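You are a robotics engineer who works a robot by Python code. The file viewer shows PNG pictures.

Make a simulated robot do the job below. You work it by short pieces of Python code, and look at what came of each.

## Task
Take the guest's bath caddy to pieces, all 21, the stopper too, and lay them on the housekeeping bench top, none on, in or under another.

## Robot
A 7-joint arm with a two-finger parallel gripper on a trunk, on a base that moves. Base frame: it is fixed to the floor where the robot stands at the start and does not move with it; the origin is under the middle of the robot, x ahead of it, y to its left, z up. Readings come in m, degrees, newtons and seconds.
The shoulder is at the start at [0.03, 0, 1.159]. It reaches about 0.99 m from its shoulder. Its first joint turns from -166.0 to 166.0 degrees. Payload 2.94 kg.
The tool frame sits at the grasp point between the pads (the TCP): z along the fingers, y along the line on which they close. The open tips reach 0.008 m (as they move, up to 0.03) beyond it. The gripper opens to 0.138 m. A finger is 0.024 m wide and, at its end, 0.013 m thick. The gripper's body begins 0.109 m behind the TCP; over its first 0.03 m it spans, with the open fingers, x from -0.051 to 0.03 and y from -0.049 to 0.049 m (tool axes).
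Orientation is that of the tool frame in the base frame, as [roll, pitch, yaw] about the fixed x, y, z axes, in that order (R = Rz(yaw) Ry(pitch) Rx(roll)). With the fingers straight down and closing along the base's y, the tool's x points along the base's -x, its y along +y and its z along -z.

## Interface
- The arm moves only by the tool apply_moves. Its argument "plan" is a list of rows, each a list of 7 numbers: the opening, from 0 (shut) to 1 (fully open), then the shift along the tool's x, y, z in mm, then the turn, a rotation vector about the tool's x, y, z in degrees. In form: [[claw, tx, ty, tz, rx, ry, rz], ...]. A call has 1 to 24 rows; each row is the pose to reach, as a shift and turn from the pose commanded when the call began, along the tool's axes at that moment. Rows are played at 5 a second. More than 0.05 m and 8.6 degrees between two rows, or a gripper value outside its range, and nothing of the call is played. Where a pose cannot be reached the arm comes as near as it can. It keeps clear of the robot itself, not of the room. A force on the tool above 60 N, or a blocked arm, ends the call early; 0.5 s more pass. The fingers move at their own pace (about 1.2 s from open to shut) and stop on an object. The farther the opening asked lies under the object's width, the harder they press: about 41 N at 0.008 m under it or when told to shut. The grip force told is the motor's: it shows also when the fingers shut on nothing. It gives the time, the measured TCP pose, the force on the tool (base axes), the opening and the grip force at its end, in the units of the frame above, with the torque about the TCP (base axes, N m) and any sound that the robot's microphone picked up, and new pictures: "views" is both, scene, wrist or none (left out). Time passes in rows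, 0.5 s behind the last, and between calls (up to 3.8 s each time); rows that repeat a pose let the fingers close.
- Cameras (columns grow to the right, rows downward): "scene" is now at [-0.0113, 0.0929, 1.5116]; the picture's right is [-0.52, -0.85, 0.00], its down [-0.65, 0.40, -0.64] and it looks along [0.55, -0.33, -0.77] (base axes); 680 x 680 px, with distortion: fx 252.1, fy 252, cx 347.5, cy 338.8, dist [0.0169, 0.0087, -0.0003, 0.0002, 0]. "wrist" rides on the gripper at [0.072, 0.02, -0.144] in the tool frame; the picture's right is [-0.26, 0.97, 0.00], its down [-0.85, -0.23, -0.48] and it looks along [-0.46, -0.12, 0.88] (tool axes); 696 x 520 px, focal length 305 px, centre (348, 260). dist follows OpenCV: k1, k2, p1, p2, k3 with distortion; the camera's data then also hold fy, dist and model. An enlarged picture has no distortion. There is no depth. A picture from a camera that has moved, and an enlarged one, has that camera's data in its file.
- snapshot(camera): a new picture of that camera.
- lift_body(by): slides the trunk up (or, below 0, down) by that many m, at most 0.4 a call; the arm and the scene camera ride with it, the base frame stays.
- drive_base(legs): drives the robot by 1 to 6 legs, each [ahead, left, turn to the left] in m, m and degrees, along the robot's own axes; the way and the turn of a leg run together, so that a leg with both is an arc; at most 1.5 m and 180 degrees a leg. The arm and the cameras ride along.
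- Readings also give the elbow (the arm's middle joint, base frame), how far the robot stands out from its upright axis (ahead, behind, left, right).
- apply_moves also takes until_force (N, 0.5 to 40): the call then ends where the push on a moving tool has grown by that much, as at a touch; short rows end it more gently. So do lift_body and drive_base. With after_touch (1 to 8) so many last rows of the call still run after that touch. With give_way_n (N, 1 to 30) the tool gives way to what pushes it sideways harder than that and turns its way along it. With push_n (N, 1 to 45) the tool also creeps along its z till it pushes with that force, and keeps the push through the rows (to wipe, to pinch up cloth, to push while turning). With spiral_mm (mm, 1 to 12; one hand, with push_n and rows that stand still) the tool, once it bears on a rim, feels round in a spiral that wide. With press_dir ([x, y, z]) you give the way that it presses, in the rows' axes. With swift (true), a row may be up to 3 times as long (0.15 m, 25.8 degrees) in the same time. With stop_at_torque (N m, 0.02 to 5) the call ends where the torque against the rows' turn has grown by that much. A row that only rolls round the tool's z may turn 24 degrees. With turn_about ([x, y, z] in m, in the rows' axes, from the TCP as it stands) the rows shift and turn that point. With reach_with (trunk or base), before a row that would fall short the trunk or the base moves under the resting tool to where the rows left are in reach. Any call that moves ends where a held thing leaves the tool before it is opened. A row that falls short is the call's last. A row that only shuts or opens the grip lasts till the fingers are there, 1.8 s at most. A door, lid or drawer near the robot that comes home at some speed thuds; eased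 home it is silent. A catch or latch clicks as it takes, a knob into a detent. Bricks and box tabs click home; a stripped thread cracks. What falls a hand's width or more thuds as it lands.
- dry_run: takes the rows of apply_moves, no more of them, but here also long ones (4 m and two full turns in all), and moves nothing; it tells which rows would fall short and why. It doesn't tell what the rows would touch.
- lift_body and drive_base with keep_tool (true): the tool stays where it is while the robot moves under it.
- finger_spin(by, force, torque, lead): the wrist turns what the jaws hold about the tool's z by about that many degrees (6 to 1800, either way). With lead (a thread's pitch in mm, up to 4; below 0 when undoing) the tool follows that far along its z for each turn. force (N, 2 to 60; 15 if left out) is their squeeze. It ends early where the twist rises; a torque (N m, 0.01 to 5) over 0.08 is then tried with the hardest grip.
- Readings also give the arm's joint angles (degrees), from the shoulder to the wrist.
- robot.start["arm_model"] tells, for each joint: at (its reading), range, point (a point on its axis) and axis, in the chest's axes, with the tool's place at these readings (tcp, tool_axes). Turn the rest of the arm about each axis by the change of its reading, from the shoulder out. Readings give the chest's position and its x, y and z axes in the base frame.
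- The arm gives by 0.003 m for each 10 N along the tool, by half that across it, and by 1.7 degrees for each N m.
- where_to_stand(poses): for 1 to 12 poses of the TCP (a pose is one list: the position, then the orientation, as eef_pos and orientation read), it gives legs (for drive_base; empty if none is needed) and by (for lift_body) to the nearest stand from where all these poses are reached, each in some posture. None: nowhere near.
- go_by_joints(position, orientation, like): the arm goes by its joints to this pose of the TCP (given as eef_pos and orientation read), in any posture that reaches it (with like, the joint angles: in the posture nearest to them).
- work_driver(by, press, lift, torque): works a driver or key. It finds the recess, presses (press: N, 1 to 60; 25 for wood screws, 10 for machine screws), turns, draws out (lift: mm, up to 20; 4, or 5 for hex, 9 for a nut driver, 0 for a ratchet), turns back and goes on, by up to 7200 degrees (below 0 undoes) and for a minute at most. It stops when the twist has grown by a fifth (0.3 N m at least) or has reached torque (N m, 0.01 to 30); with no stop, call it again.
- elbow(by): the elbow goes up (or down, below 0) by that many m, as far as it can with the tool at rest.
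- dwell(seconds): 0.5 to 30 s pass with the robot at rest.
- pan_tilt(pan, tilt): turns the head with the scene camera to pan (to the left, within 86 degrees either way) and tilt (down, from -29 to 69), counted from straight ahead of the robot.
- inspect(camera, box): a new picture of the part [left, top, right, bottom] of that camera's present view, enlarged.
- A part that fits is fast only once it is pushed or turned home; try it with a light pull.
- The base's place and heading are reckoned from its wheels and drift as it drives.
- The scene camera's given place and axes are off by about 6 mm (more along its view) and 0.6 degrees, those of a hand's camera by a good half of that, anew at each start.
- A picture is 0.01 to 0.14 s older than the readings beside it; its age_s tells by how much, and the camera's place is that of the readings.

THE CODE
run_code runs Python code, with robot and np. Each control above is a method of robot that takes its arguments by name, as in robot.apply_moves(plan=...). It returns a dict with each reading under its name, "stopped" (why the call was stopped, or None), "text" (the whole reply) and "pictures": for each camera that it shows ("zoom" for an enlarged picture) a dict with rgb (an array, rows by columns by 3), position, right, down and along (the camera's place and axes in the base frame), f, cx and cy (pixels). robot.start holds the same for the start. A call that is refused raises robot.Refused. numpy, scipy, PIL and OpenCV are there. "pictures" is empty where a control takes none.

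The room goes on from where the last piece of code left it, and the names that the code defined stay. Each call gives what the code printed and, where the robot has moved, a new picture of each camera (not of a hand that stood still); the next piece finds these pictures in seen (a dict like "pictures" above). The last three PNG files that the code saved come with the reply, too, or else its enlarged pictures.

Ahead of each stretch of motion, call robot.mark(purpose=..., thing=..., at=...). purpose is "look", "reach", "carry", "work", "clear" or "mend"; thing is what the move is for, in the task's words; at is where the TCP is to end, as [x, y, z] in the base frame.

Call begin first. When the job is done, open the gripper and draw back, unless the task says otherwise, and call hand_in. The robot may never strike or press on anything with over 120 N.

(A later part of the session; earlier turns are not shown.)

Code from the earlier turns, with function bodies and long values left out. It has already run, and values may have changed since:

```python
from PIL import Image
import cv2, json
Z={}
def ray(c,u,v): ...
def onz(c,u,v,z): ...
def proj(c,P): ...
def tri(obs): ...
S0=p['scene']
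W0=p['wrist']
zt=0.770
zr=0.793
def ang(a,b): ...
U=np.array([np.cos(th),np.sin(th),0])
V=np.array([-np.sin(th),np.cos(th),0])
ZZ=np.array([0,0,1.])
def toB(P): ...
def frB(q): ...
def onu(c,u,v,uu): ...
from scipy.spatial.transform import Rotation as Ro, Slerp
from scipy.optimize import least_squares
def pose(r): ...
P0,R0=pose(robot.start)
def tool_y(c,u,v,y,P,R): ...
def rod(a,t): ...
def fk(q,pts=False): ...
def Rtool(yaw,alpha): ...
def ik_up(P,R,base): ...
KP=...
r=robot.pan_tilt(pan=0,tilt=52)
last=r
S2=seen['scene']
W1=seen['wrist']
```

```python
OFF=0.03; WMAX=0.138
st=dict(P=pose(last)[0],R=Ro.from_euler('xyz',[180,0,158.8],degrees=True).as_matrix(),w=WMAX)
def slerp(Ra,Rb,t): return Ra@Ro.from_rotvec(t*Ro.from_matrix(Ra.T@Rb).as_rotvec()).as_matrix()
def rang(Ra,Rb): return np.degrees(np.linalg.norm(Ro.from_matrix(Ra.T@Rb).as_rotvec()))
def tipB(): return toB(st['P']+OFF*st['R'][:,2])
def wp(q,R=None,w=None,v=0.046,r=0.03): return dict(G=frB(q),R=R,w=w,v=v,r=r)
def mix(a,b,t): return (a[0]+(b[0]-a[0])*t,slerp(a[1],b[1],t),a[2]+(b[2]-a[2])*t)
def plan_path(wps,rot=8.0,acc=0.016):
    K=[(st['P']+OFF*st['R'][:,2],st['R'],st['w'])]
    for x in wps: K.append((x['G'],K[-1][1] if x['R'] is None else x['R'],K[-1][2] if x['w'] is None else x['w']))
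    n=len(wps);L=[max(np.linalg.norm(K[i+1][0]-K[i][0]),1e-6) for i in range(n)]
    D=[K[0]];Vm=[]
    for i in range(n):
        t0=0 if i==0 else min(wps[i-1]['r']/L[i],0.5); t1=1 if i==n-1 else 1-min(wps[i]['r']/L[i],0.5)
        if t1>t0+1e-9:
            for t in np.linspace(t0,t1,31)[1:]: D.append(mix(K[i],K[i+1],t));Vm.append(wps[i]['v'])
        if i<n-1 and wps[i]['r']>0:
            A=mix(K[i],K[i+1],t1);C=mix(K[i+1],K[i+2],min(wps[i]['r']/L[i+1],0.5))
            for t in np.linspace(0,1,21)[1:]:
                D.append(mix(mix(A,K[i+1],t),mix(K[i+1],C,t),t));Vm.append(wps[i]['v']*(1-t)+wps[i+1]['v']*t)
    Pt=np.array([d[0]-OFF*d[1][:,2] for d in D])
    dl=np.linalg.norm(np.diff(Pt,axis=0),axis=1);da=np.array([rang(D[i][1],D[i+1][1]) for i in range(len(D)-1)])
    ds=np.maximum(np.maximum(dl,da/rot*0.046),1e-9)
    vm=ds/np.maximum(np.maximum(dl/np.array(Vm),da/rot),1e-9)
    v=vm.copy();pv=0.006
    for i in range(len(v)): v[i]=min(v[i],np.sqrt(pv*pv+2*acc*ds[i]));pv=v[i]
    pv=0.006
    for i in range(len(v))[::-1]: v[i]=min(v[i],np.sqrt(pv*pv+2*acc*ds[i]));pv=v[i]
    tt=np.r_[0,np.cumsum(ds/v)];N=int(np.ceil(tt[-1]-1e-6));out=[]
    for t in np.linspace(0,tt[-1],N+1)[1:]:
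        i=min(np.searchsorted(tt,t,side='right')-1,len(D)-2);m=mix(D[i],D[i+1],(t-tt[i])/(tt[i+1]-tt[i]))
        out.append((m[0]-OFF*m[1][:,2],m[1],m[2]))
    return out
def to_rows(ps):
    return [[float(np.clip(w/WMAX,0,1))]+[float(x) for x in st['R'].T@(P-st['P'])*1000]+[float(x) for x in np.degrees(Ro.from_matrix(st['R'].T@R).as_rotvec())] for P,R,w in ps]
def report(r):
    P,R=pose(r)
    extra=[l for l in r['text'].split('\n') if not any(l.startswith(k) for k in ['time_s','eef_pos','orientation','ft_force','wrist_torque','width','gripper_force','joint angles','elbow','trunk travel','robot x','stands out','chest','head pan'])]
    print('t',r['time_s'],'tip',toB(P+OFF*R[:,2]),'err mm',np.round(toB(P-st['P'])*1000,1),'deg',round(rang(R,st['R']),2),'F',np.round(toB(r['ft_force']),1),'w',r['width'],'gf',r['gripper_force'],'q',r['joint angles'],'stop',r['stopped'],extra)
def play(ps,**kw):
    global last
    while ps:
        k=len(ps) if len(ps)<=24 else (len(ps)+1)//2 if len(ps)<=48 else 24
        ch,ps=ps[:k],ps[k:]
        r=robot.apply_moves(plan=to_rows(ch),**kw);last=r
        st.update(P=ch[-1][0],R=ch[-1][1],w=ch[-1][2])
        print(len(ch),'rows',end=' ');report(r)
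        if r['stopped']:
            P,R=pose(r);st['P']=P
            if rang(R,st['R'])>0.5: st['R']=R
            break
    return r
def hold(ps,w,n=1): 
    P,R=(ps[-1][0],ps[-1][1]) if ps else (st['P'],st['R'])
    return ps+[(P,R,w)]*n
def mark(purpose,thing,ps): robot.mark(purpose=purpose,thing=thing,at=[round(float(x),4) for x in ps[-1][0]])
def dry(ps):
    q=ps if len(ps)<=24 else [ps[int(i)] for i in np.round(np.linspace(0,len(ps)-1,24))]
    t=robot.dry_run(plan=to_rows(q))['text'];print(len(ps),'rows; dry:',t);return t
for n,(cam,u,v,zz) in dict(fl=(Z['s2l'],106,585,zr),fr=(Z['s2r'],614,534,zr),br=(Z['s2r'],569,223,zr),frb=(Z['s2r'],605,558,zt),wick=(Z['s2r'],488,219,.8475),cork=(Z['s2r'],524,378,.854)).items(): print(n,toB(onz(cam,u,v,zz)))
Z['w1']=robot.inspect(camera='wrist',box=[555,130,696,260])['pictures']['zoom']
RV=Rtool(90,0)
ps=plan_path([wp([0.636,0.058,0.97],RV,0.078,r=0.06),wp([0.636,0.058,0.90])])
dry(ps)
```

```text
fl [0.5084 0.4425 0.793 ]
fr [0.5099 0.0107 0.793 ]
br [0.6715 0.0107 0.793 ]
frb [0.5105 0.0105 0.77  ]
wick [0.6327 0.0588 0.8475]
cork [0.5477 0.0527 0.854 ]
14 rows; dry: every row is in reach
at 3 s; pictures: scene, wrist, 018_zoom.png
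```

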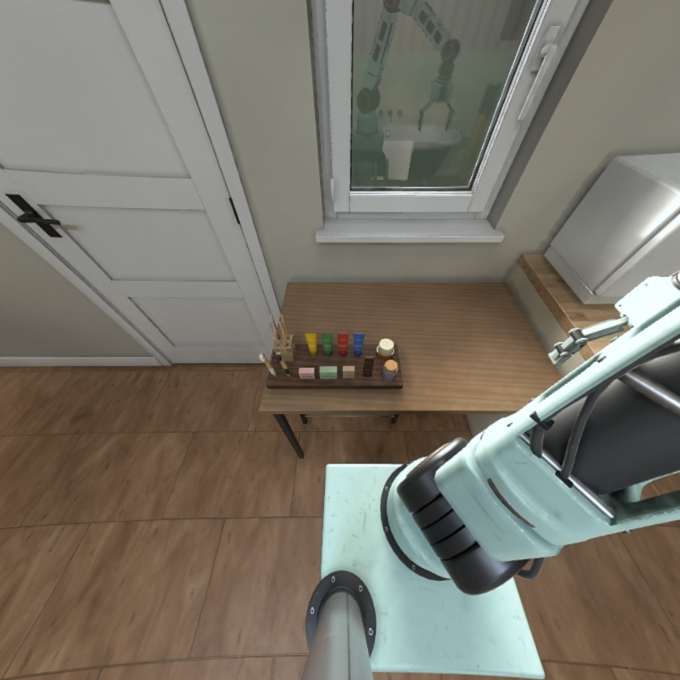

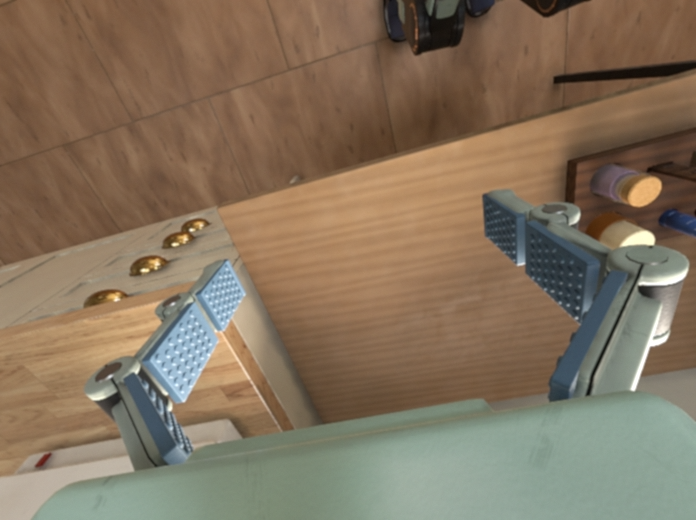

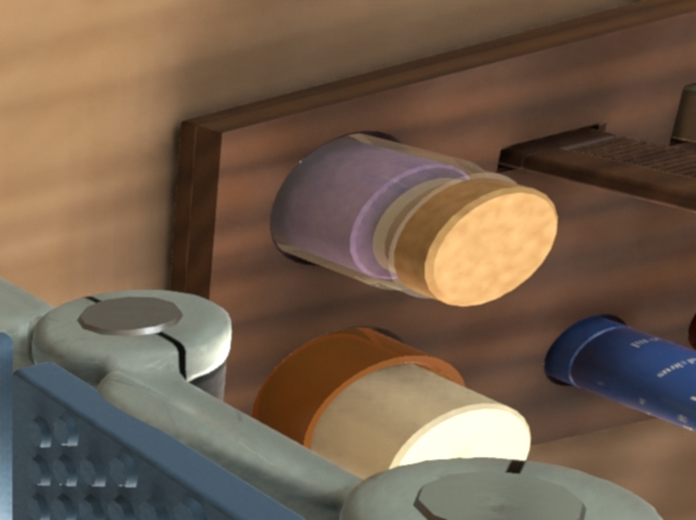

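```python
VW={}
def view(name,r,**boxes):
    P,R=pose(r); d=dict(P=P,R=R,Pc=st['P'].copy(),Rc=st['R'].copy(),w=r['width'])
    d['full']=robot.snapshot(camera='wrist')['pictures']['wrist']
    for k,b in boxes.items(): d[k]=robot.inspect(camera='wrist',box=b)['pictures']['zoom']
    VW[name]=d; return d
VW['v1']=dict(P=pose(last)[0],R=pose(last)[1],Pc=st['P'].copy(),Rc=st['R'].copy(),w=0.138,full=W1,a=Z['w1'])
ps=plan_path([wp([0.633,0.058,0.97],RV,0.078,r=0.06),wp([0.633,0.058,0.895])])
mark('reach','candle',ps); r=play(ps)
view('v2',r);
```

```text
14 rows t 6.4 tip [0.6322 0.0582 0.8955] err mm [-0.9  0.3  0.5] deg 0.14 F [-0.3  0.1 -0.2] w 0.0784 gf 0.0 q [19.9, 34.2, 25.9, 109.4, -22.1, 41.3, -70.6] stop None ["joints allow a turn about the tool's z of: [310.0, -130.0]"]
at 6 s; pictures: scene, wrist
```

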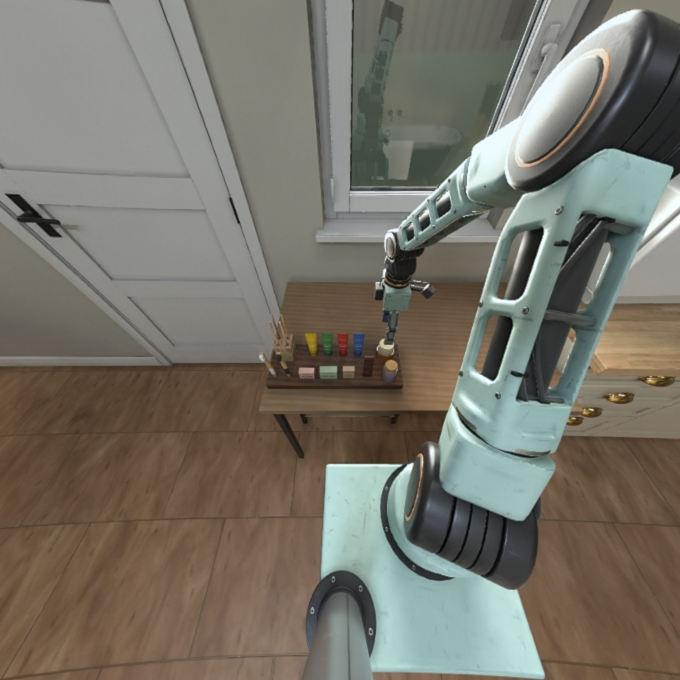

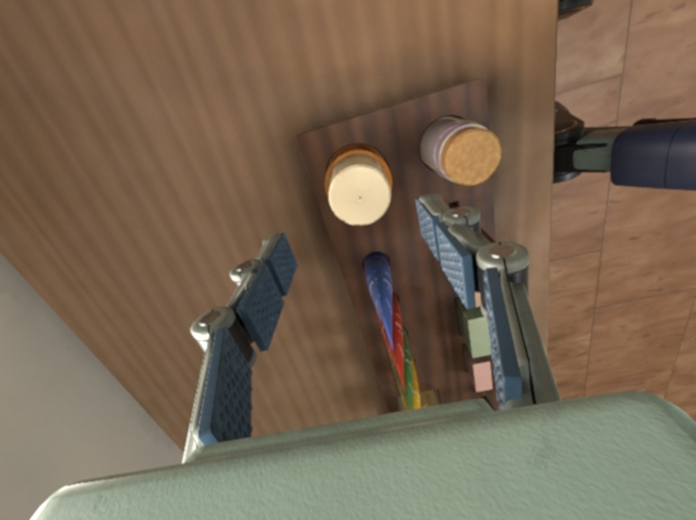

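```python
d=view('v2',last,a=[280,65,520,245],b=[180,180,540,450])
d['s']=robot.inspect(camera='scene',box=[335,270,455,390])['pictures']['zoom']
print(last['text'])
```

```text
time_s: 6.4
eef_pos: [0.6092, -0.1785, 0.9255]
orientation: [-179.9, -0.1, -111.6]
ft_force: [-0.2, 0.2, -0.2]
wrist_torque: [-0.04, -0.02, 0.01]
width: 0.0784
gripper_force: 0.0
joint angles: [19.9, 34.2, 25.9, 109.4, -22.1, 41.3, -70.6]
elbow: [0.355, -0.1565, 1.4386]
joints allow a turn about the tool's z of: [310.0, -130.0]
trunk travel left (down, up): [-0.379, 0.074]
robot x, y, heading: [0.1451, -0.0026, -21.2]
stands out: [0.557, 0.283, 0.283, 0.283]
chest position: [0.1464, -0.0067, 1.1582]
chest axes: [[0.9323, -0.3616, 0.0], [0.3616, 0.9323, 0.0], [0.0, 0.0, 1.0]]
head pan, tilt: [-0.1, 52.0]
at 6 s; pictures: 025_zoom.png, 026_zoom.png, 027_zoom.png
```

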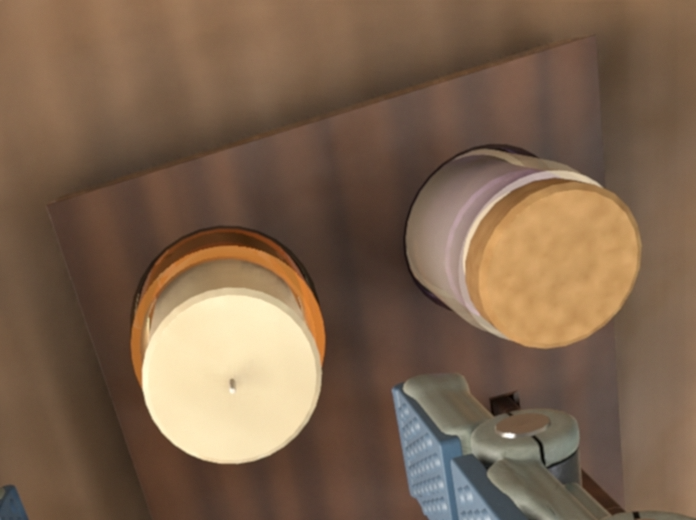

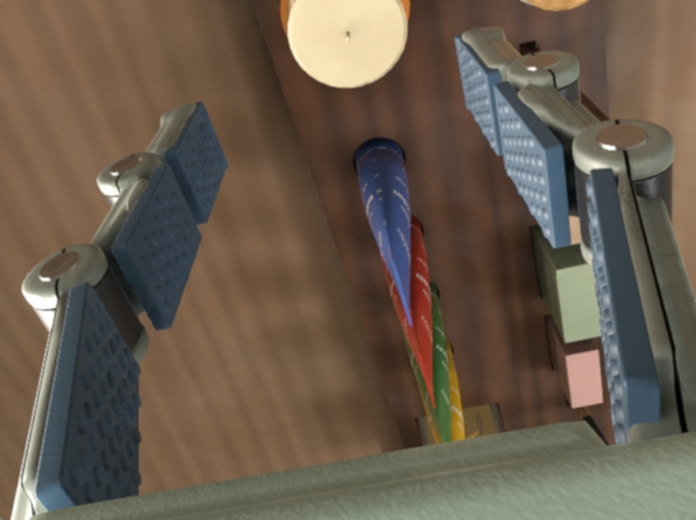

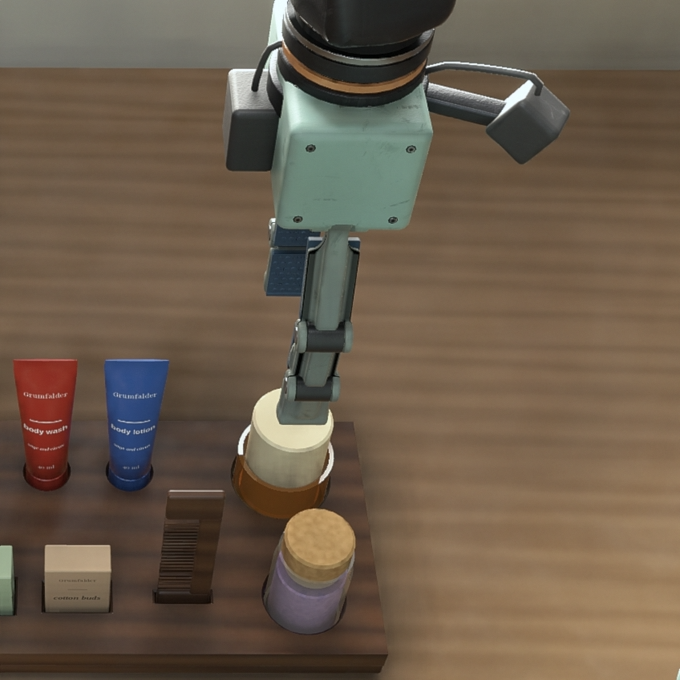

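```python
def camR(c): return np.stack([c['right'],c['down'],c['along']],1)
def ortho(M): u_,s_,v_=np.linalg.svd(M); return u_@v_
VW['v0']=dict(P=P0,R=R0,Pc=P0,Rc=np.diag([-1.,1,-1]),w=0.138,full=W0,w_=Z['w'],w2=Z['w2'],g=Z['g'],f=Z['f'])
for k,d in VW.items(): print(k,d['R'].T@(d['full']['position']-d['P']),(d['R'].T@camR(d['full'])).T.ravel())
MT=np.array([0.072,0.02,-0.144]);MR=ortho(sum(d['Rc'].T@camR(d['full']) for d in VW.values()))
print(MR.T)
SL=[S2,VW['v2']['s']]
print([c['position'] for c in SL],[c['along'] for c in SL])
SP=np.mean([c['position'] for c in SL],0);SR=ortho(sum(camR(c) for c in SL))
def W(v,k): return ('w',v,VW[v][k])
def S(c): return ('s','s1',c)
def S_0(c): return ('s','s0',c)
s2r,s2l=S(Z['s2r']),S(Z['s2l']);c0=S_0(Z['c']);w0=W('v0','w_');v1a=W('v1','a');v2a=W('v2','a');v2b=W('v2','b')
OBS=dict(
 trf=[(s2r,614,534),(v1a,221,132),(v2a,594,39),(c0,585,540),(w0,218,60)],
 brf=[(s2r,605,558),(v1a,182,121),(c0,584,578),(w0,198,38)],
 trb=[(s2r,569,223),(v2a,48,206),(c0,518,212),(w0,113,367)],
 wickb=[(s2r,488,219),(v2a,232,380),(c0,392,193),(w0,303,395)],
 wickt=[(s2r,490,208),(v2a,232,389),(c0,391,177),(w0,311,408)],
 cork=[(s2r,524,378),(v1a,493,247),(v2a,560,269),(c0,437,353),(w0,368,233)],
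 csf=[(s2r,381,466),(v1a,500,148),(v2a,519,390),(c0,299,504)],
 csb=[(s2r,381,447),(v1a,498,174),(v2a,489,398),(c0,298,484)],
 t4r=[(s2r,323,141),(v2b,411,326),(c0,163,110)],
 t3r=[(s2r,201,141),(v2b,433,408)],
 t1r=[(s2l,485,193),(S_0(Z['a']),555,230),(W('v0','w2'),531,429)],
 t1l=[(s2l,398,193),(S_0(Z['a']),460,241),(W('v0','w2'),620,436)],
 tlf=[(s2l,106,585),(S_0(Z['all']),101,474)])
# finger points: (view of hand, sx, sy, level(0 tip,1 base of distal pad), cam,u,v)
g0,f0=W('v0','g'),W('v0','f')
FOB=[('v0',1,-1,0,g0,414,62),('v0',-1,-1,0,g0,453,133),('v0',-1,-1,1,g0,408,208),('v0',1,-1,1,g0,360,135),
     ('v0',1,1,0,f0,291,373),('v0',-1,1,0,f0,294,452),('v0',-1,1,1,f0,357,503),('v0',1,1,1,f0,357,415),
     ('v2',1,-1,0,v2b,202,102),('v2',-1,-1,0,v2b,228,165),('v2',1,1,0,v2a,393,386),('v2',-1,1,0,v2a,410,494),('v2',-1,-1,1,v2b,207,222),('v2',-1,1,1,v2b,497,154)]
CAL=dict(wt=np.zeros(3),wr=np.zeros(3),st=np.zeros(3),sr=np.zeros(3))
def toolpose(v): d=VW[v]; return (d['P']+d['Pc'])/2,ortho(d['R']+d['Rc'])
def BA(extra=None,verbose=True):
    names=list(OBS);vs=sorted({o[0][1] for n in names for o in OBS[n] if o[0][0]=='w'}|{f[0] for f in FOB});fv=sorted({f[0] for f in FOB})
    X0=np.array([tri([(o[0][2],o[1],o[2]) for o in OBS[n]])[0] for n in names])
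    def unpack(x):
        i=0;o={}
        for k,m in [('wt',3),('wr',3),('st',3),('sr',3),('odo',3),('s0',6),('fg',3),('tz',len(fv)),('vn',6*len(vs)),('X',3*len(names))]: o[k]=x[i:i+m];i+=m
        return o
    def res(x,show=False):
        o=unpack(x);Rw=MR@Ro.from_rotvec(o['wr']).as_matrix();tw=MT+o['wt'];Rs=Ro.from_rotvec(o['sr']).as_matrix()
        Rod=rod(ZZ,o['odo'][2]);tod=np.r_[o['odo'][:2],0];TP={};C={}
        for i,v in enumerate(vs):
            P,R=toolpose(v);n_=o['vn'][6*i:6*i+6];P=P+n_[:3];R=R@Ro.from_rotvec(n_[3:]).as_matrix()
            if v=='v0': P=Rod@P+tod;R=Rod@R
            TP[v]=(P,R);C[v]=(P+R@tw,R@Rw)
        C['s1']=(SP+SR@o['st'],SR@Rs);R_=ortho(camR(S0))
        C['s0']=(Rod@(S0['position']+R_@o['st']+o['s0'][:3])+tod,Rod@R_@Rs@Ro.from_rotvec(o['s0'][3:]).as_matrix())
        def e(cam,u,v,X):
            p_,R_=C[cam[1]];q=R_.T@(X-p_);c=cam[2]
            return np.array([q[0]/q[2]-(u-c['cx'])/c['f'],q[1]/q[2]-(v-c['cy'])/c['f']])/np.hypot(1.5/c['f'],0.0003/abs(q[2]))
        out=[];X=X0+o['X'].reshape(-1,3)
        for n,Xi in zip(names,X):
            E=[e(c,u,v,Xi) for c,u,v in OBS[n]];out+=E
            if show: print(n.ljust(6),toB(Xi),np.round([np.linalg.norm(k) for k in E],1))
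        E=[]
        for v,sx,sy,lv,c,u,v_ in FOB:
            P,R=TP[v];q=np.array([sx*(0.012+o['fg'][0]),sy*(VW[v]['w']/2+o['fg'][1]),o['tz'][fv.index(v)]+0.02-lv*(0.034+o['fg'][2])])
            E.append(e(c,u,v_,P+R@q)/1.5)
        out+=E
        if show: print('fingers',np.round([np.linalg.norm(k) for k in E],1),dict(zip(fv,np.round(o['tz']+.02,4))),o['fg'])
        out+=[o['wt']/0.003,o['wr']/np.radians(.35),o['st']/np.array([.005,.005,.008]),o['sr']/np.radians(.5),o['odo']/np.array([.005,.005,.01]),o['s0']/np.array([.001]*3+[.0015]*3),o['fg']/np.array([.001,.001,.003]),
              [(o['tz'][fv.index('v0')]+0.02-0.008)/0.001],(o['vn'].reshape(-1,6)/np.array([.0006]*3+[.0015]*3)).ravel()]
        if extra: out.append(extra(dict(zip(names,X))))
        return np.concatenate(out)
    n=24+len(fv)+6*len(vs)+3*len(names)
    s=least_squares(res,np.zeros(n),x_scale=0.002,loss='soft_l1',f_scale=2);o=unpack(s.x);res(s.x,verbose)
    sd=unpack(np.sqrt(np.diag(np.linalg.inv(s.jac.T@s.jac))))
    for k in ['wt','wr','st','sr','odo']: print(k,o[k],'+-',sd[k])
    print('X sd',sd['X'][:3])
    CAL.update({k:o[k].copy() for k in CAL}); return dict(zip(names,X0+o['X'].reshape(-1,3)))
XP=BA()
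```

```text
v1 [ 0.0731  0.0206 -0.1438] [-0.2621  0.965  -0.0002 -0.8491 -0.2307 -0.4753 -0.4587 -0.1243  0.8799]
v2 [ 0.0723  0.0183 -0.1443] [-0.2625  0.9649 -0.0021 -0.8488 -0.232  -0.4751 -0.4589 -0.123   0.8799]
v0 [ 0.073   0.0197 -0.1438] [-0.262   0.9651 -0.0014 -0.8474 -0.2307 -0.4782 -0.4618 -0.1242  0.8782]
[[-0.2616  0.9652 -0.0005]
 [-0.8488 -0.2304 -0.4758]
 [-0.4594 -0.1241  0.8795]]
[array([0.1942, 0.1211, 1.5091]), array([0.1942, 0.121 , 1.5084])] [array([ 0.5742, -0.2237, -0.7875]), array([ 0.5743, -0.2235, -0.7876])]
trf    [0.509  0.003  0.7881] [1.1 0.2 2.2 1.4 0.3]
brf    [0.5088 0.0027 0.767 ] [0.9 0.3 0.5 0.9]
trb    [0.6655 0.0041 0.7929] [0.9 1.3 0.3 1.1]
wickb  [0.6249 0.0519 0.8505] [1.1 1.3 0.7 0.1]
wickt  [0.6252 0.0518 0.8579] [1.3 1.3 0.6 0.3]
cork   [0.5442 0.0454 0.8531] [0.1 1.1 1.1 1.1 0.7]
csf    [0.539  0.0974 0.79  ] [0.8 0.6 1.6 1.4]
csb    [0.5482 0.0974 0.7905] [0.3 0.8 1.3 0.5]
t4r    [0.6226 0.1264 0.9061] [ 0.4 26.4  4. ]
t3r    [0.6252 0.1766 0.9173] [13.6  3.1]
t1r    [0.6286 0.276  0.8977] [0.4 0.2 0.4]
t1l    [0.6294 0.3116 0.8966] [0.1 0.3 0.3]
tlf    [0.5045 0.4322 0.7919] [0.3 0.6]
fingers [0.2 1.2 1.3 0.6 0.9 1.6 1.4 1.1 0.2 0.6 0.3 1.3 0.9 1. ] {'v0': np.float64(0.0076), 'v2': np.float64(0.0269)} [-0.0006  0.0004 -0.001 ]
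wt [-0.0011 -0.0047  0.0036] +- [0.0008 0.0007 0.0016]
wr [0.002  0.0035 0.0028] +- [0.0031 0.0032 0.0024]
st [ 0.0043 -0.0005  0.0035] +- [0.0034 0.0035 0.0037]
sr [-0.0058  0.0044 -0.0028] +- [0.0043 0.0041 0.0033]
odo [-0.0002 -0.0016  0.0034] +- [0.0015 0.0018 0.0027]
X sd [0.0009 0.0008 0.0025]
at 6 s; pictures: none, as the robot has not moved
```

```python
del OBS['t4r'],OBS['t3r']
OBS['t4l']=[(s2r,236,141),(v2b,411,326),(c0,58,122)]
OBS['t3l']=[(s2r,114,141),(v2b,433,408)]
LEV=['trf','trb','csf','csb','tlf']
def extra(X):
    z=np.array([X[k][2] for k in LEV]);z2=np.array([X[k][2] for k in ['t1r','t1l','t4l','t3l']])
    return np.r_[(z-z.mean())/0.0003,(z2-z2.mean())/0.0005,(X['trf']-X['brf'])[:2]/0.0003]
XP=BA(extra)
```

```text
trf    [0.5076 0.0027 0.7841] [0.2 0.6 1.1 0.7 0.7]
brf    [0.5077 0.0028 0.7619] [0.2 0.1 0.5 0.5]
trb    [0.6678 0.0041 0.7844] [0.6 0.3 0.3 0.7]
wickb  [0.6254 0.0528 0.844 ] [0.2 0.3 0.2 0.3]
wickt  [0.6256 0.0527 0.8516] [0.3 0.1 0.3 0.2]
cork   [0.5431 0.0459 0.8485] [0.3 0.3 0.3 0.5 0.2]
csf    [0.5381 0.0981 0.7844] [0.3 0.5 0.9 0.8]
csb    [0.5475 0.0982 0.7845] [0.6 1.2 0.2 0.3]
t1r    [0.6278 0.2769 0.8915] [0.6 0.1 0.5]
t1l    [0.628  0.312  0.8909] [0.4 0.3 0.6]
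tlf    [0.5035 0.4329 0.7843] [0.3 0.6]
t4l    [0.6286 0.1618 0.8914] [0.5 0.4 0.6]
t3l    [0.6286 0.2122 0.8912] [0.2 0.2]
fingers [0.3 1.  1.2 0.6 0.7 1.4 1.7 1.3 0.1 0.5 0.5 1.3 0.8 1. ] {'v0': np.float64(0.0076), 'v2': np.float64(0.0275)} [-0.0005  0.0007 -0.0006]
wt [-0.0016 -0.0037  0.0023] +- [0.0008 0.0006 0.0016]
wr [ 0.0072 -0.0031  0.0006] +- [0.0028 0.0025 0.0023]
st [0.0046 0.0031 0.0076] +- [0.0032 0.0033 0.0032]
sr [-0.0067  0.0032 -0.0059] +- [0.0039 0.0039 0.003 ]
odo [-0.001  -0.0011  0.0035] +- [0.0015 0.0016 0.0024]
X sd [0.0008 0.0008 0.0023]
at 6 s; pictures: none, as the robot has not moved
```

```python
def setcam(c,p,R):
    o=dict(c);o.update(position=p,right=R[:,0],down=R[:,1],along=R[:,2]);return o
def FW(v,k):
    P,R=toolpose(v);return setcam(VW[v][k],P+R@(MT+CAL['wt']),R@MR@Ro.from_rotvec(CAL['wr']).as_matrix())
def FS(c):
    p=SP.copy()
    if abs(c['position'][2]-SP[2])>0.003: p=p+np.array([0,0,c['position'][2]-SP[2]])
    return setcam(c,p+SR@CAL['st'],SR@Ro.from_rotvec(CAL['sr']).as_matrix())
zt,zr=0.762,0.7843
def circ(u,v,z,r): t=np.linspace(0,2*np.pi,60);return frB(np.c_[u+r*np.cos(t),v+r*np.sin(t),z+0*t])
def overlay(c,curves,name=None,col=(0,255,0)):
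    im=np.ascontiguousarray(c['rgb']).copy()
    for k in curves: cv2.polylines(im,[np.round(proj(c,k)*16).astype(np.int32)],False,col,1,cv2.LINE_AA,4)
    if name: Image.fromarray(im).save(name)
    return im
c=FS(Z['s2r'])
for n,u,v,uu in [('candL',432,222,.6255),('candR',542,222,.6255),('rimL',414,267,.6255),('rimR',542,267,.6255),('holeL',404,290,.6255),('corkL',477,378,.543),('corkR',571,378,.543),('jarL',468,398,.543),('jarR',572,398,.543),('holeL',446,455,.543),('holeR',560,455,.543),
   ('corkFtop',522,419,.543-.018),('corkFbot',516,436,.543-.018),('rimF',478,324,.6255-.027)]: print(n,toB(onu(c,u,v,uu)))
cv=[circ(.6255,.0527,.843,.022),circ(.6255,.0527,.806,.0275),circ(.6255,.0527,zr,.03),circ(.543,.046,.8475,.018),circ(.543,.046,.832,.018),circ(.543,.046,.831,.02),circ(.543,.046,zr,.024)]
overlay(c,cv,'o1.png');overlay(FW('v1','a'),cv,'o2.png');overlay(FW('v2','a'),cv,'o3.png');
```

```text
candL [0.6255 0.0766 0.8414]
candR [0.6255 0.0294 0.8423]
rimL [0.6255 0.081  0.8077]
rimR [0.6255 0.0243 0.8087]
holeL [0.6255 0.0837 0.7895]
corkL [0.543  0.0649 0.8482]
corkR [0.543  0.0273 0.849 ]
jarL [0.543  0.0666 0.8328]
jarR [0.543  0.0244 0.8336]
holeL [0.543  0.0704 0.7859]
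holeR [0.543  0.0219 0.7869]
corkFtop [0.525  0.0484 0.847 ]
corkFbot [0.525  0.0489 0.8336]
rimF [0.5985 0.0543 0.8033]
at 6 s; pictures: o1.png, o2.png, o3.png
```

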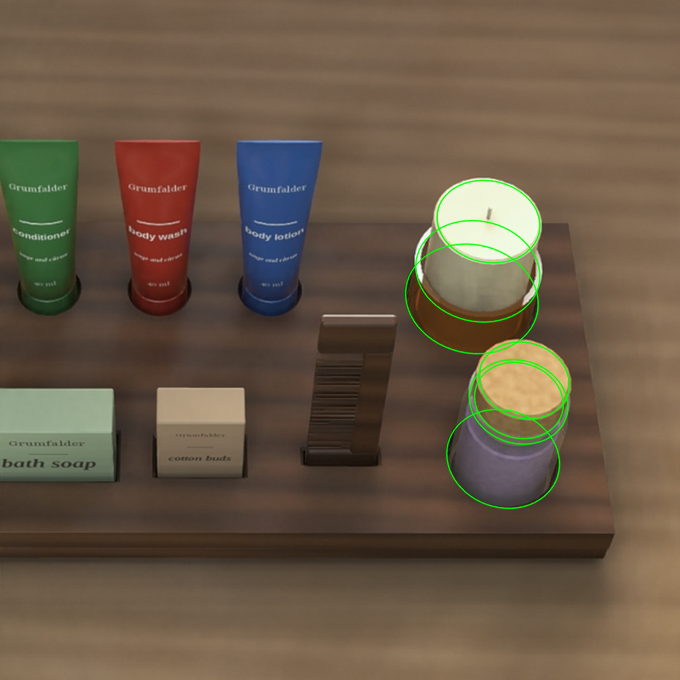

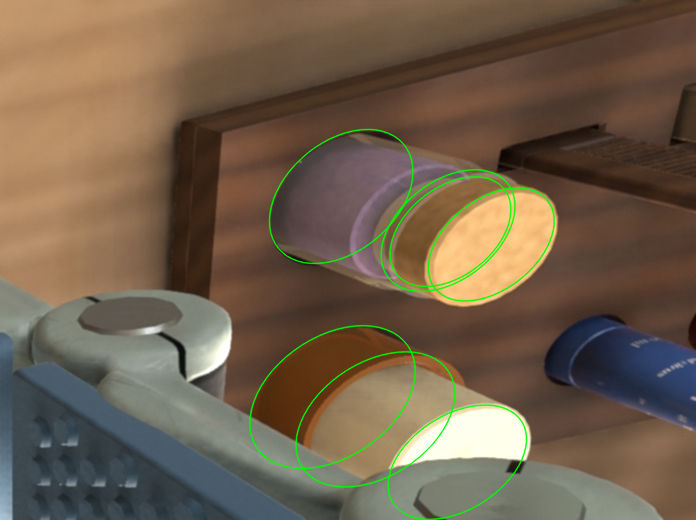

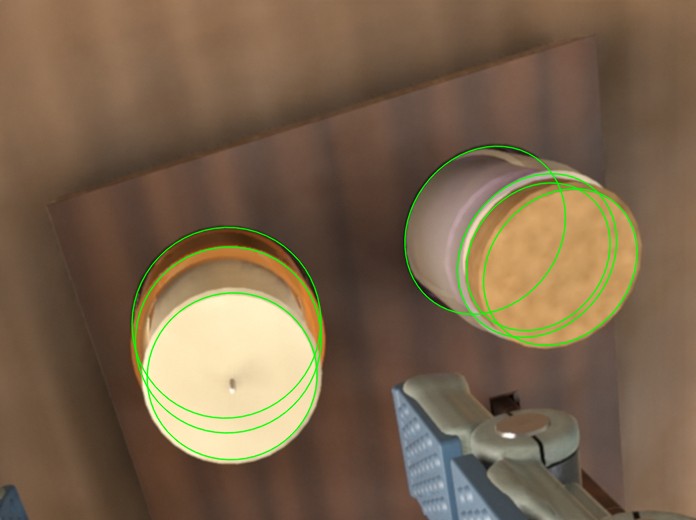

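```python
ps=hold(plan_path([wp([0.6258,0.0527,0.865],RV,0.066,r=0.015),wp([0.6258,0.0527,0.818],w=0.064,v=0.025)]),0.042)
mark('reach','candle',ps); r=play(ps)
d=view('v3',r,a=[230,60,620,352])
d['s']=robot.inspect(camera='scene',box=[345,300,435,390])['pictures']['zoom']
```

```text
5 rows t 8.5 tip [0.6256 0.0521 0.8178] err mm [-0.2 -0.4 -0.2] deg 0.32 F [-0.2 -0.2 -0.7] w 0.046 gf 15.6 q [16.5, 42.5, 20.5, 110.8, -27.2, 31.5, -66.9] stop None ["joints allow a turn about the tool's z of: [310.0, -130.0]"]
at 9 s; pictures: scene, wrist, 030_zoom.png, 031_zoom.png
```

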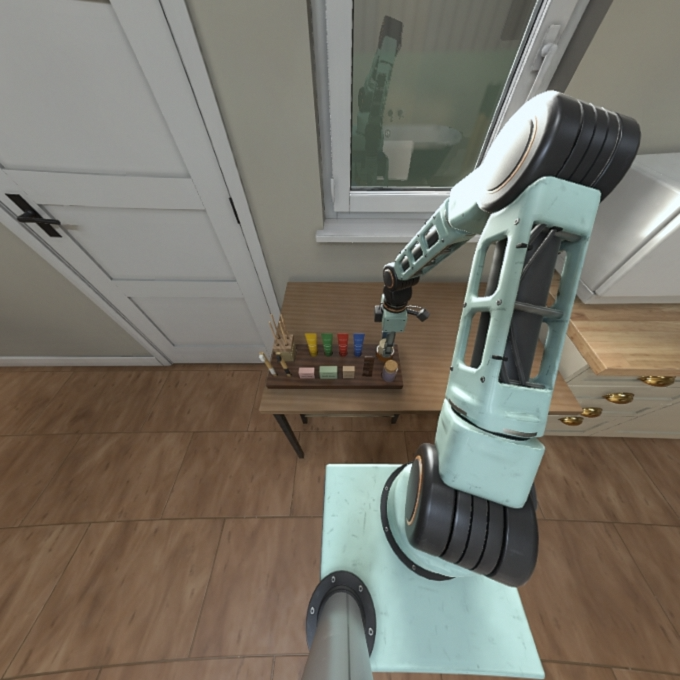

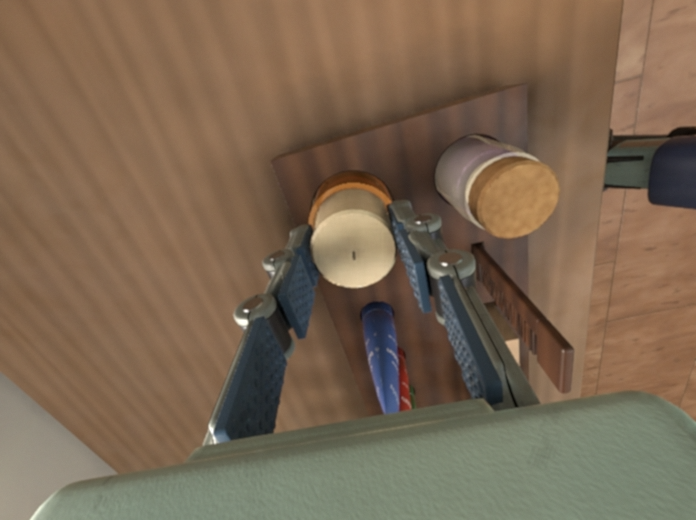

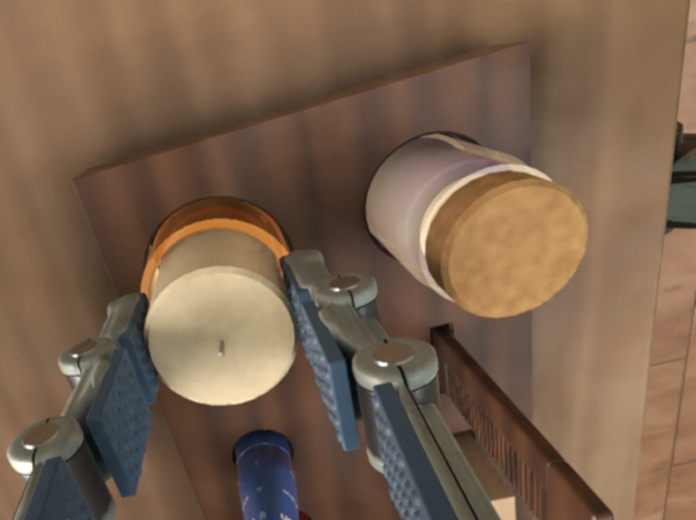

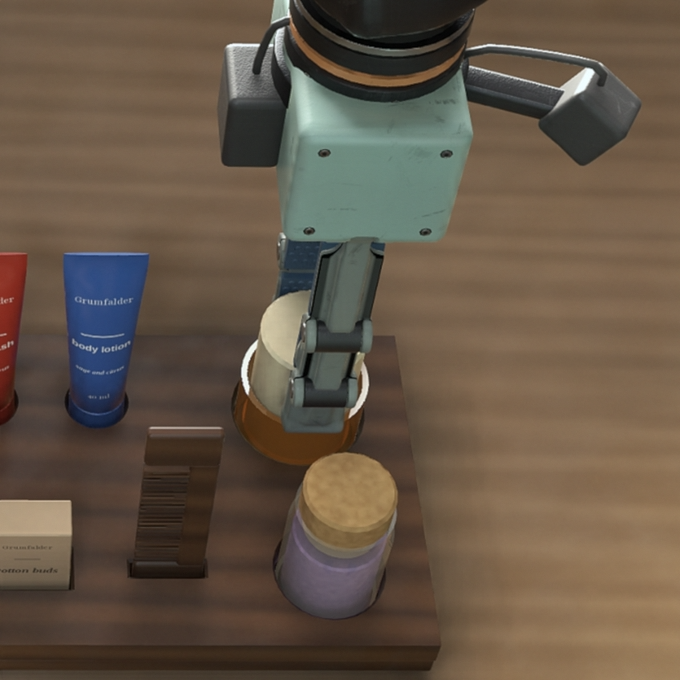

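```python
def carry_path(dst,lift,zend,R=None,vup=0.025,r=0.025):
    q=tipB()
    return plan_path([wp([q[0],q[1],q[2]+lift+r],v=vup,r=r),wp([dst[0],dst[1],q[2]+lift+r],R,r=0.05),wp([dst[0],dst[1],zend],v=0.03)])
def touch(dmax=0.03,step=0.002,f=2.5):
    n=int(round(dmax/step));ps=[(st['P']-ZZ*step*(i+1),st['R'],st['w']) for i in range(n)]
    return play(ps,until_force=f)
ps=carry_path([0.78,-0.06],0.045,0.815)
mark('carry','candle',ps); r=play(ps)
d=view('v4',r,a=[340,180,696,446])
d['s']=robot.inspect(camera='scene',box=[350,270,470,390])['pictures']['zoom']
```

```text
10 rows t 11.0 tip [ 0.7797 -0.0595  0.8126] err mm [-0.2  0.7 -2.4] deg 0.33 F [ 0.6 -0.2 -2.2] w 0.046 gf 15.6 q [22.6, 61.8, 22.1, 69.4, -24.7, 53.3, -85.9] stop None ["joints allow a turn about the tool's z of: [300.0, -100.0]"]
at 11 s; pictures: scene, wrist, 035_zoom.png, 036_zoom.png
```

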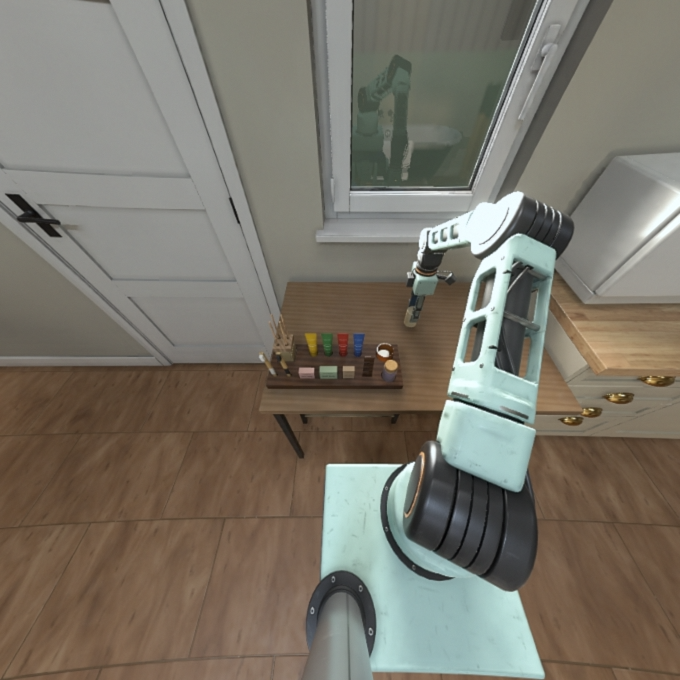

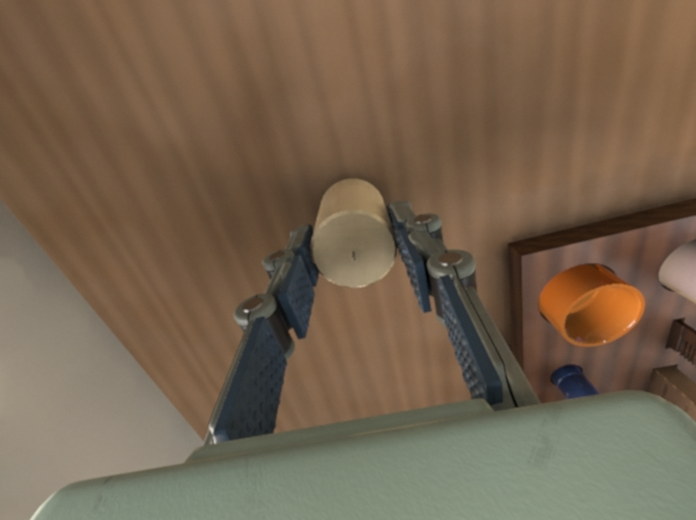

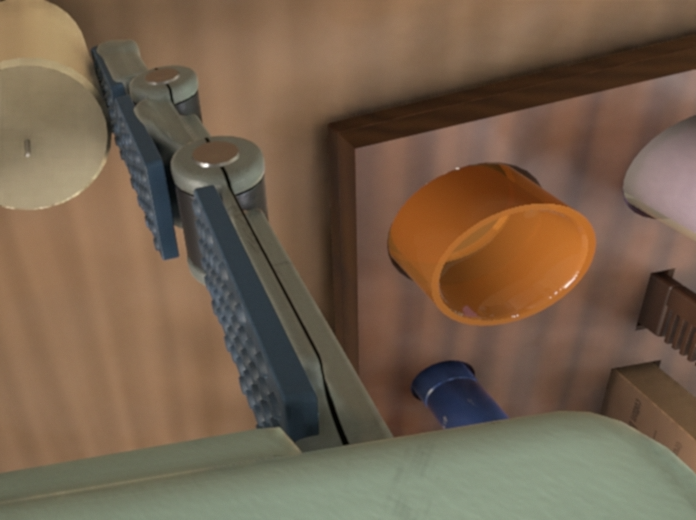

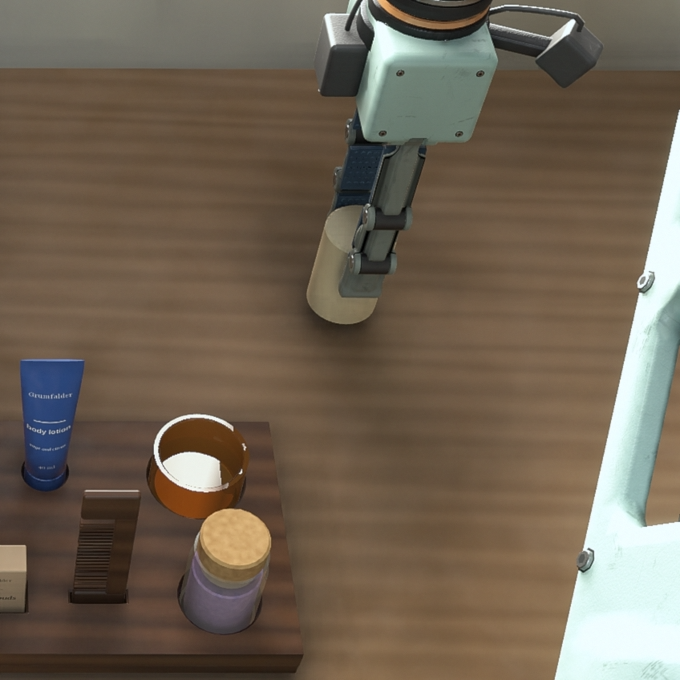

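```python
robot.mark(purpose='carry',thing='candle',at=[float(x) for x in st['P']-ZZ*0.008])
r=touch(0.024)
print(r['text'])
v3a,v4a=W('v3','a'),W('v4','a')
OBS['trf']+=[(v3a,528,43)];OBS['trb']+=[(v3a,73,180),(v4a,355,149)];OBS['cork']+=[(v3a,513,249)]
OBS['csf']+=[(v3a,453,323)];OBS['csb']+=[(v3a,430,327),(v4a,651,273)];OBS['csf']+=[(v4a,674,268)]
XP=BA(extra)
```

```text
12 rows t 13.5 tip [ 0.7794 -0.0606  0.7989] err mm [-0.6 -0.5  7.9] deg 0.25 F [ 0.1 -0.4  0. ] w 0.046 gf 15.6 q [22.4, 63.4, 21.7, 68.9, -25.0, 52.1, -85.9] stop stopped in row 10: the force on the tool changed by as much as was asked; the commanded pose now lies on the row's line, as far along as the tool got ["joints allow a turn about the tool's z of: [300.0, -100.0]", "stopped in row 10: the force on the tool changed by as much as was asked; the commanded pose now lies on the row's line, as far along as the tool got"]
time_s: 13.5
eef_pos: [0.7024, -0.3432, 0.8289]
orientation: [179.9, -0.2, -111.7]
ft_force: [0.0, -0.4, 0.0]
wrist_torque: [0.02, -0.07, -0.01]
width: 0.046
gripper_force: 15.6
joint angles: [22.4, 63.4, 21.7, 68.9, -25.0, 52.1, -85.9]
elbow: [0.4263, -0.2361, 1.2939]
joints allow a turn about the tool's z of: [300.0, -100.0]
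trunk travel left (down, up): [-0.379, 0.075]
robot x, y, heading: [0.1451, -0.0026, -21.2]
stands out: [0.689, 0.283, 0.283, 0.283]
chest position: [0.1464, -0.0067, 1.1581]
chest axes: [[0.9323, -0.3616, 0.0], [0.3616, 0.9323, 0.0], [0.0, 0.0, 1.0]]
head pan, tilt: [-0.1, 52.0]
stopped in row 10: the force on the tool changed by as much as was asked; the commanded pose now lies on the row's line, as far along as the tool got
trf    [0.5075 0.0026 0.7843] [0.3 0.7 1.  0.8 0.8 0.4]
brf    [0.5075 0.0026 0.762 ] [0.3 0.1 0.5 0.5]
trb    [0.6675 0.0037 0.7845] [0.5 0.2 0.3 0.9 0.4 0.1]
wickb  [0.6253 0.0524 0.844 ] [0.2 0.2 0.2 0.2]
wickt  [0.6255 0.0524 0.8516] [0.3 0.  0.3 0.2]
cork   [0.5431 0.0455 0.8484] [0.4 0.3 0.1 0.5 0.4 1.3]
csf    [0.5381 0.0978 0.7846] [0.2 0.6 1.  0.7 0.9 0.3]
csb    [0.5473 0.0978 0.7847] [0.5 1.2 0.3 0.2 0.3 0.2]
t1r    [0.6279 0.2764 0.8914] [0.6 0.1 0.5]
t1l    [0.6282 0.3115 0.8908] [0.4 0.3 0.7]
tlf    [0.5037 0.4324 0.7845] [0.3 0.6]
t4l    [0.6286 0.1614 0.8913] [0.5 0.5 0.6]
t3l    [0.6286 0.2117 0.8911] [0.2 0.2]
fingers [0.3 0.9 1.2 0.6 0.8 1.5 1.5 1.2 0.1 0.4 0.4 1.3 0.8 1. ] {'v0': np.float64(0.0076), 'v2': np.float64(0.0274)} [-0.0005  0.0006 -0.0006]
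wt [-0.0019 -0.0038  0.0023] +- [0.0008 0.0006 0.0015]
wr [ 0.0087 -0.0034  0.0014] +- [0.0025 0.0021 0.002 ]
st [0.0047 0.0032 0.0082] +- [0.0031 0.0032 0.0029]
sr [-0.0066  0.0038 -0.0053] +- [0.0038 0.0037 0.0028]
odo [-0.0008 -0.0012  0.0037] +- [0.0013 0.0016 0.0024]
X sd [0.0007 0.0006 0.0018]
at 14 s; pictures: scene, wrist
```

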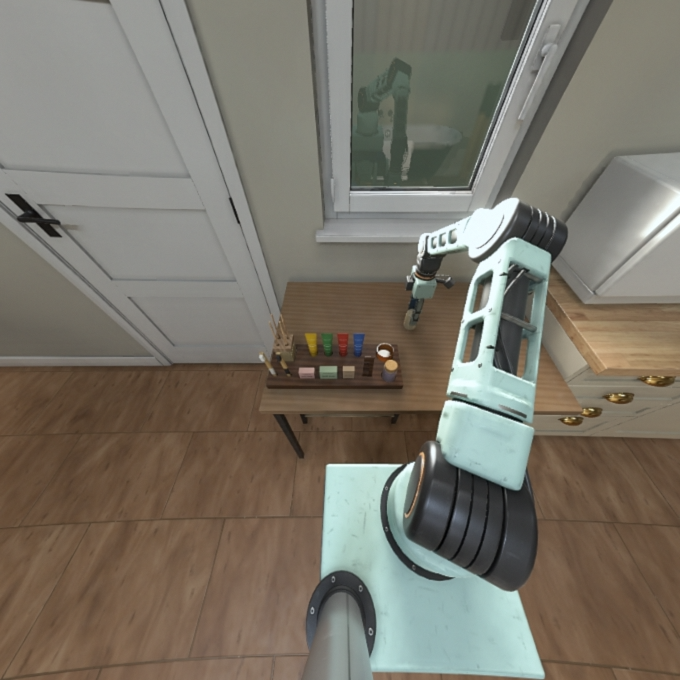

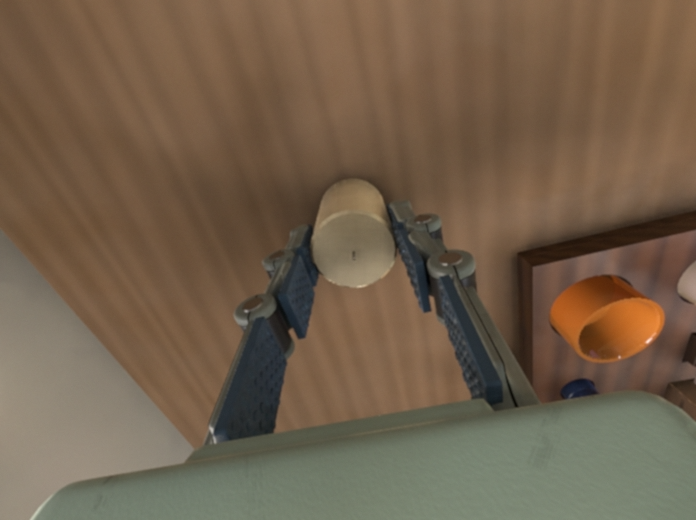

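```python
def release(thing,w,up,v=0.03,back=None):
    """open, then draw back along the fingers"""
    q=tipB();w0=st['w'];st['w']=w
    ps=[(st['P'],st['R'],w)]+plan_path([wp(q-toB(st['R'][:,2])*up,v=v)]);st['w']=w0
    mark('clear',thing,ps);return play(ps)
def open_only(thing,w):
    ps=hold([],w);mark('clear',thing,ps);return play(ps)
def report(r):
    P,R=pose(r)
    extra=[l for l in r['text'].split('\n') if not any(l.startswith(k) for k in ['time_s','eef_pos','orientation','ft_force','wrist_torque','width','gripper_force','joint','elbow','trunk travel','robot x','stands out','chest','head pan'])]
    print('t',r['time_s'],'tip',toB(P+OFF*R[:,2]),'err mm',np.round(toB(P-st['P'])*1000,1),'deg',round(rang(R,st['R']),2),'F',np.round(toB(r['ft_force']),1),'w',r['width'],'gf',r['gripper_force'],'q',r['joint angles'],'trunk',r['chest position'][2],[e[:110] for e in extra])
open_only('candle',0.064)
q=tipB()
ps=hold(plan_path([wp([q[0],q[1],0.885],v=0.03,r=0.03),wp([0.5432,0.0457,0.885],RV,0.054,r=0.022),wp([0.5432,0.0457,0.8368],v=0.02)]),0.031)
mark('reach','stopper',ps); r=play(ps)
d=view('v5',r,a=[250,130,470,300])
d['s']=robot.inspect(camera='scene',box=[360,335,425,400])['pictures']['zoom']
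```

```text
1 rows t 14.1 tip [ 0.7801 -0.0607  0.7982] err mm [ 0.7 -0.1 -0.7] deg 0.2 F [-0.2  0.   0. ] w 0.064 gf 0.1 q [22.5, 63.3, 21.7, 69.3, -25.0, 52.0, -85.8] trunk 1.1581 ['mean force: [-0.29, 0.21, 0.11]']
12 rows t 17.8 tip [0.5437 0.0455 0.8364] err mm [ 0.5 -0.1 -0.4] deg 0.22 F [-1.  -0.8  3.2] w 0.0379 gf 24.2 q [18.0, 32.2, 19.7, 127.6, -26.9, 24.1, -65.7] trunk 1.1582 ['heard: pop']
at 18 s; pictures: scene, wrist, 043_zoom.png, 044_zoom.png
```

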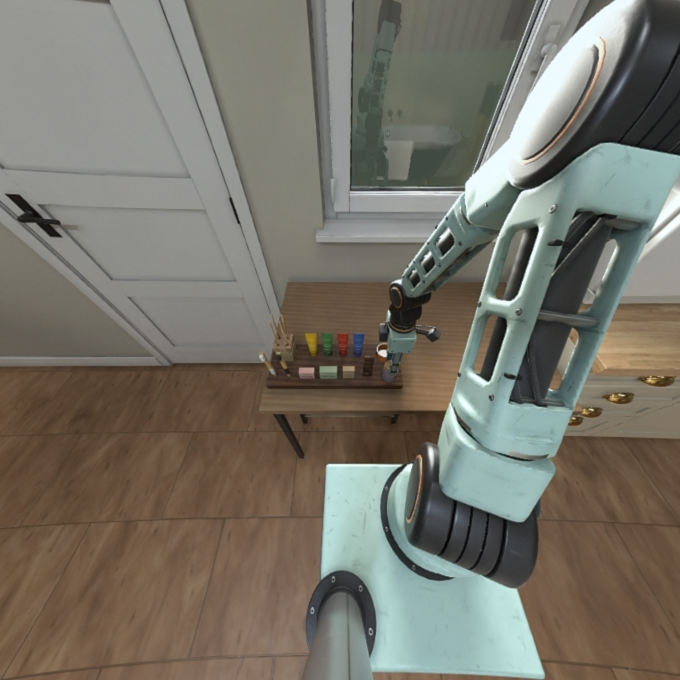

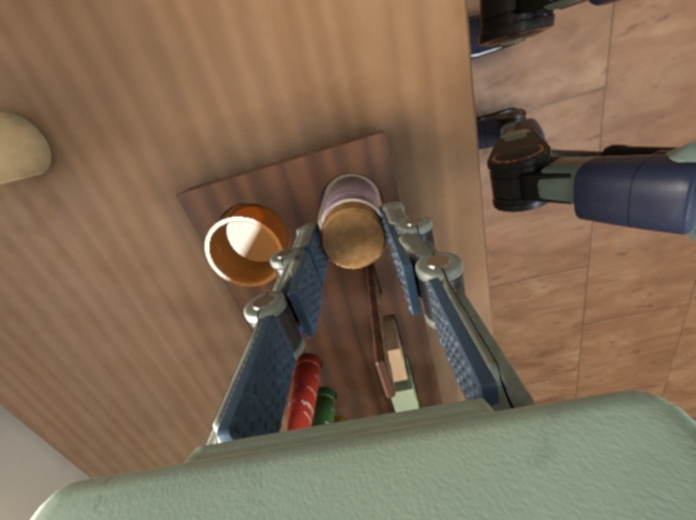

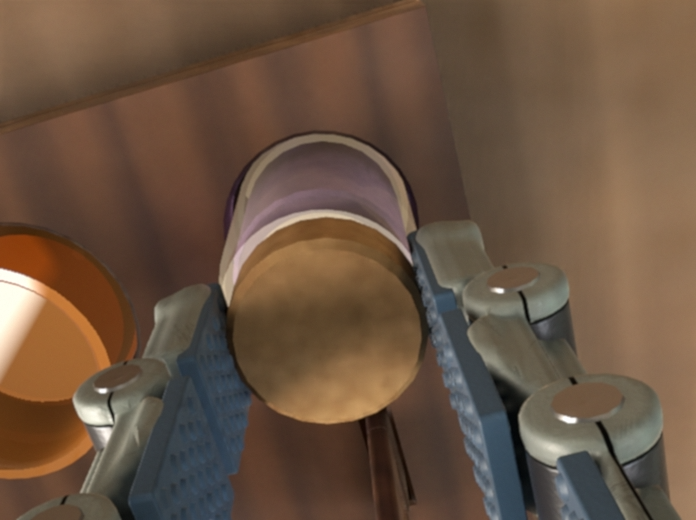

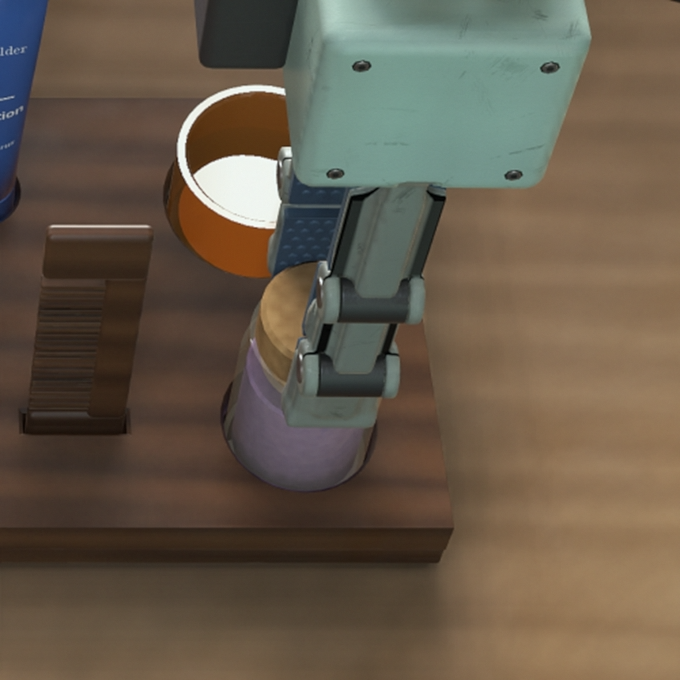

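```python
q=tipB()
ps=plan_path([wp([q[0],q[1],q[2]+0.009],v=0.005)])
mark('work','stopper',ps); r=play(ps)
d=view('v6',r,a=[250,130,470,300])
d['s']=robot.inspect(camera='scene',box=[360,335,425,400])['pictures']['zoom']
```

```text
2 rows t 18.6 tip [0.5425 0.0464 0.8453] err mm [-0.8  0.8 -0.5] deg 0.37 F [-0.4  0.8 -0.9] w 0.0379 gf 24.4 q [19.1, 30.9, 20.9, 127.8, -26.0, 25.0, -66.6] trunk 1.1581 ['heard: snap']
at 19 s; pictures: scene, wrist, 048_zoom.png, 049_zoom.png
```

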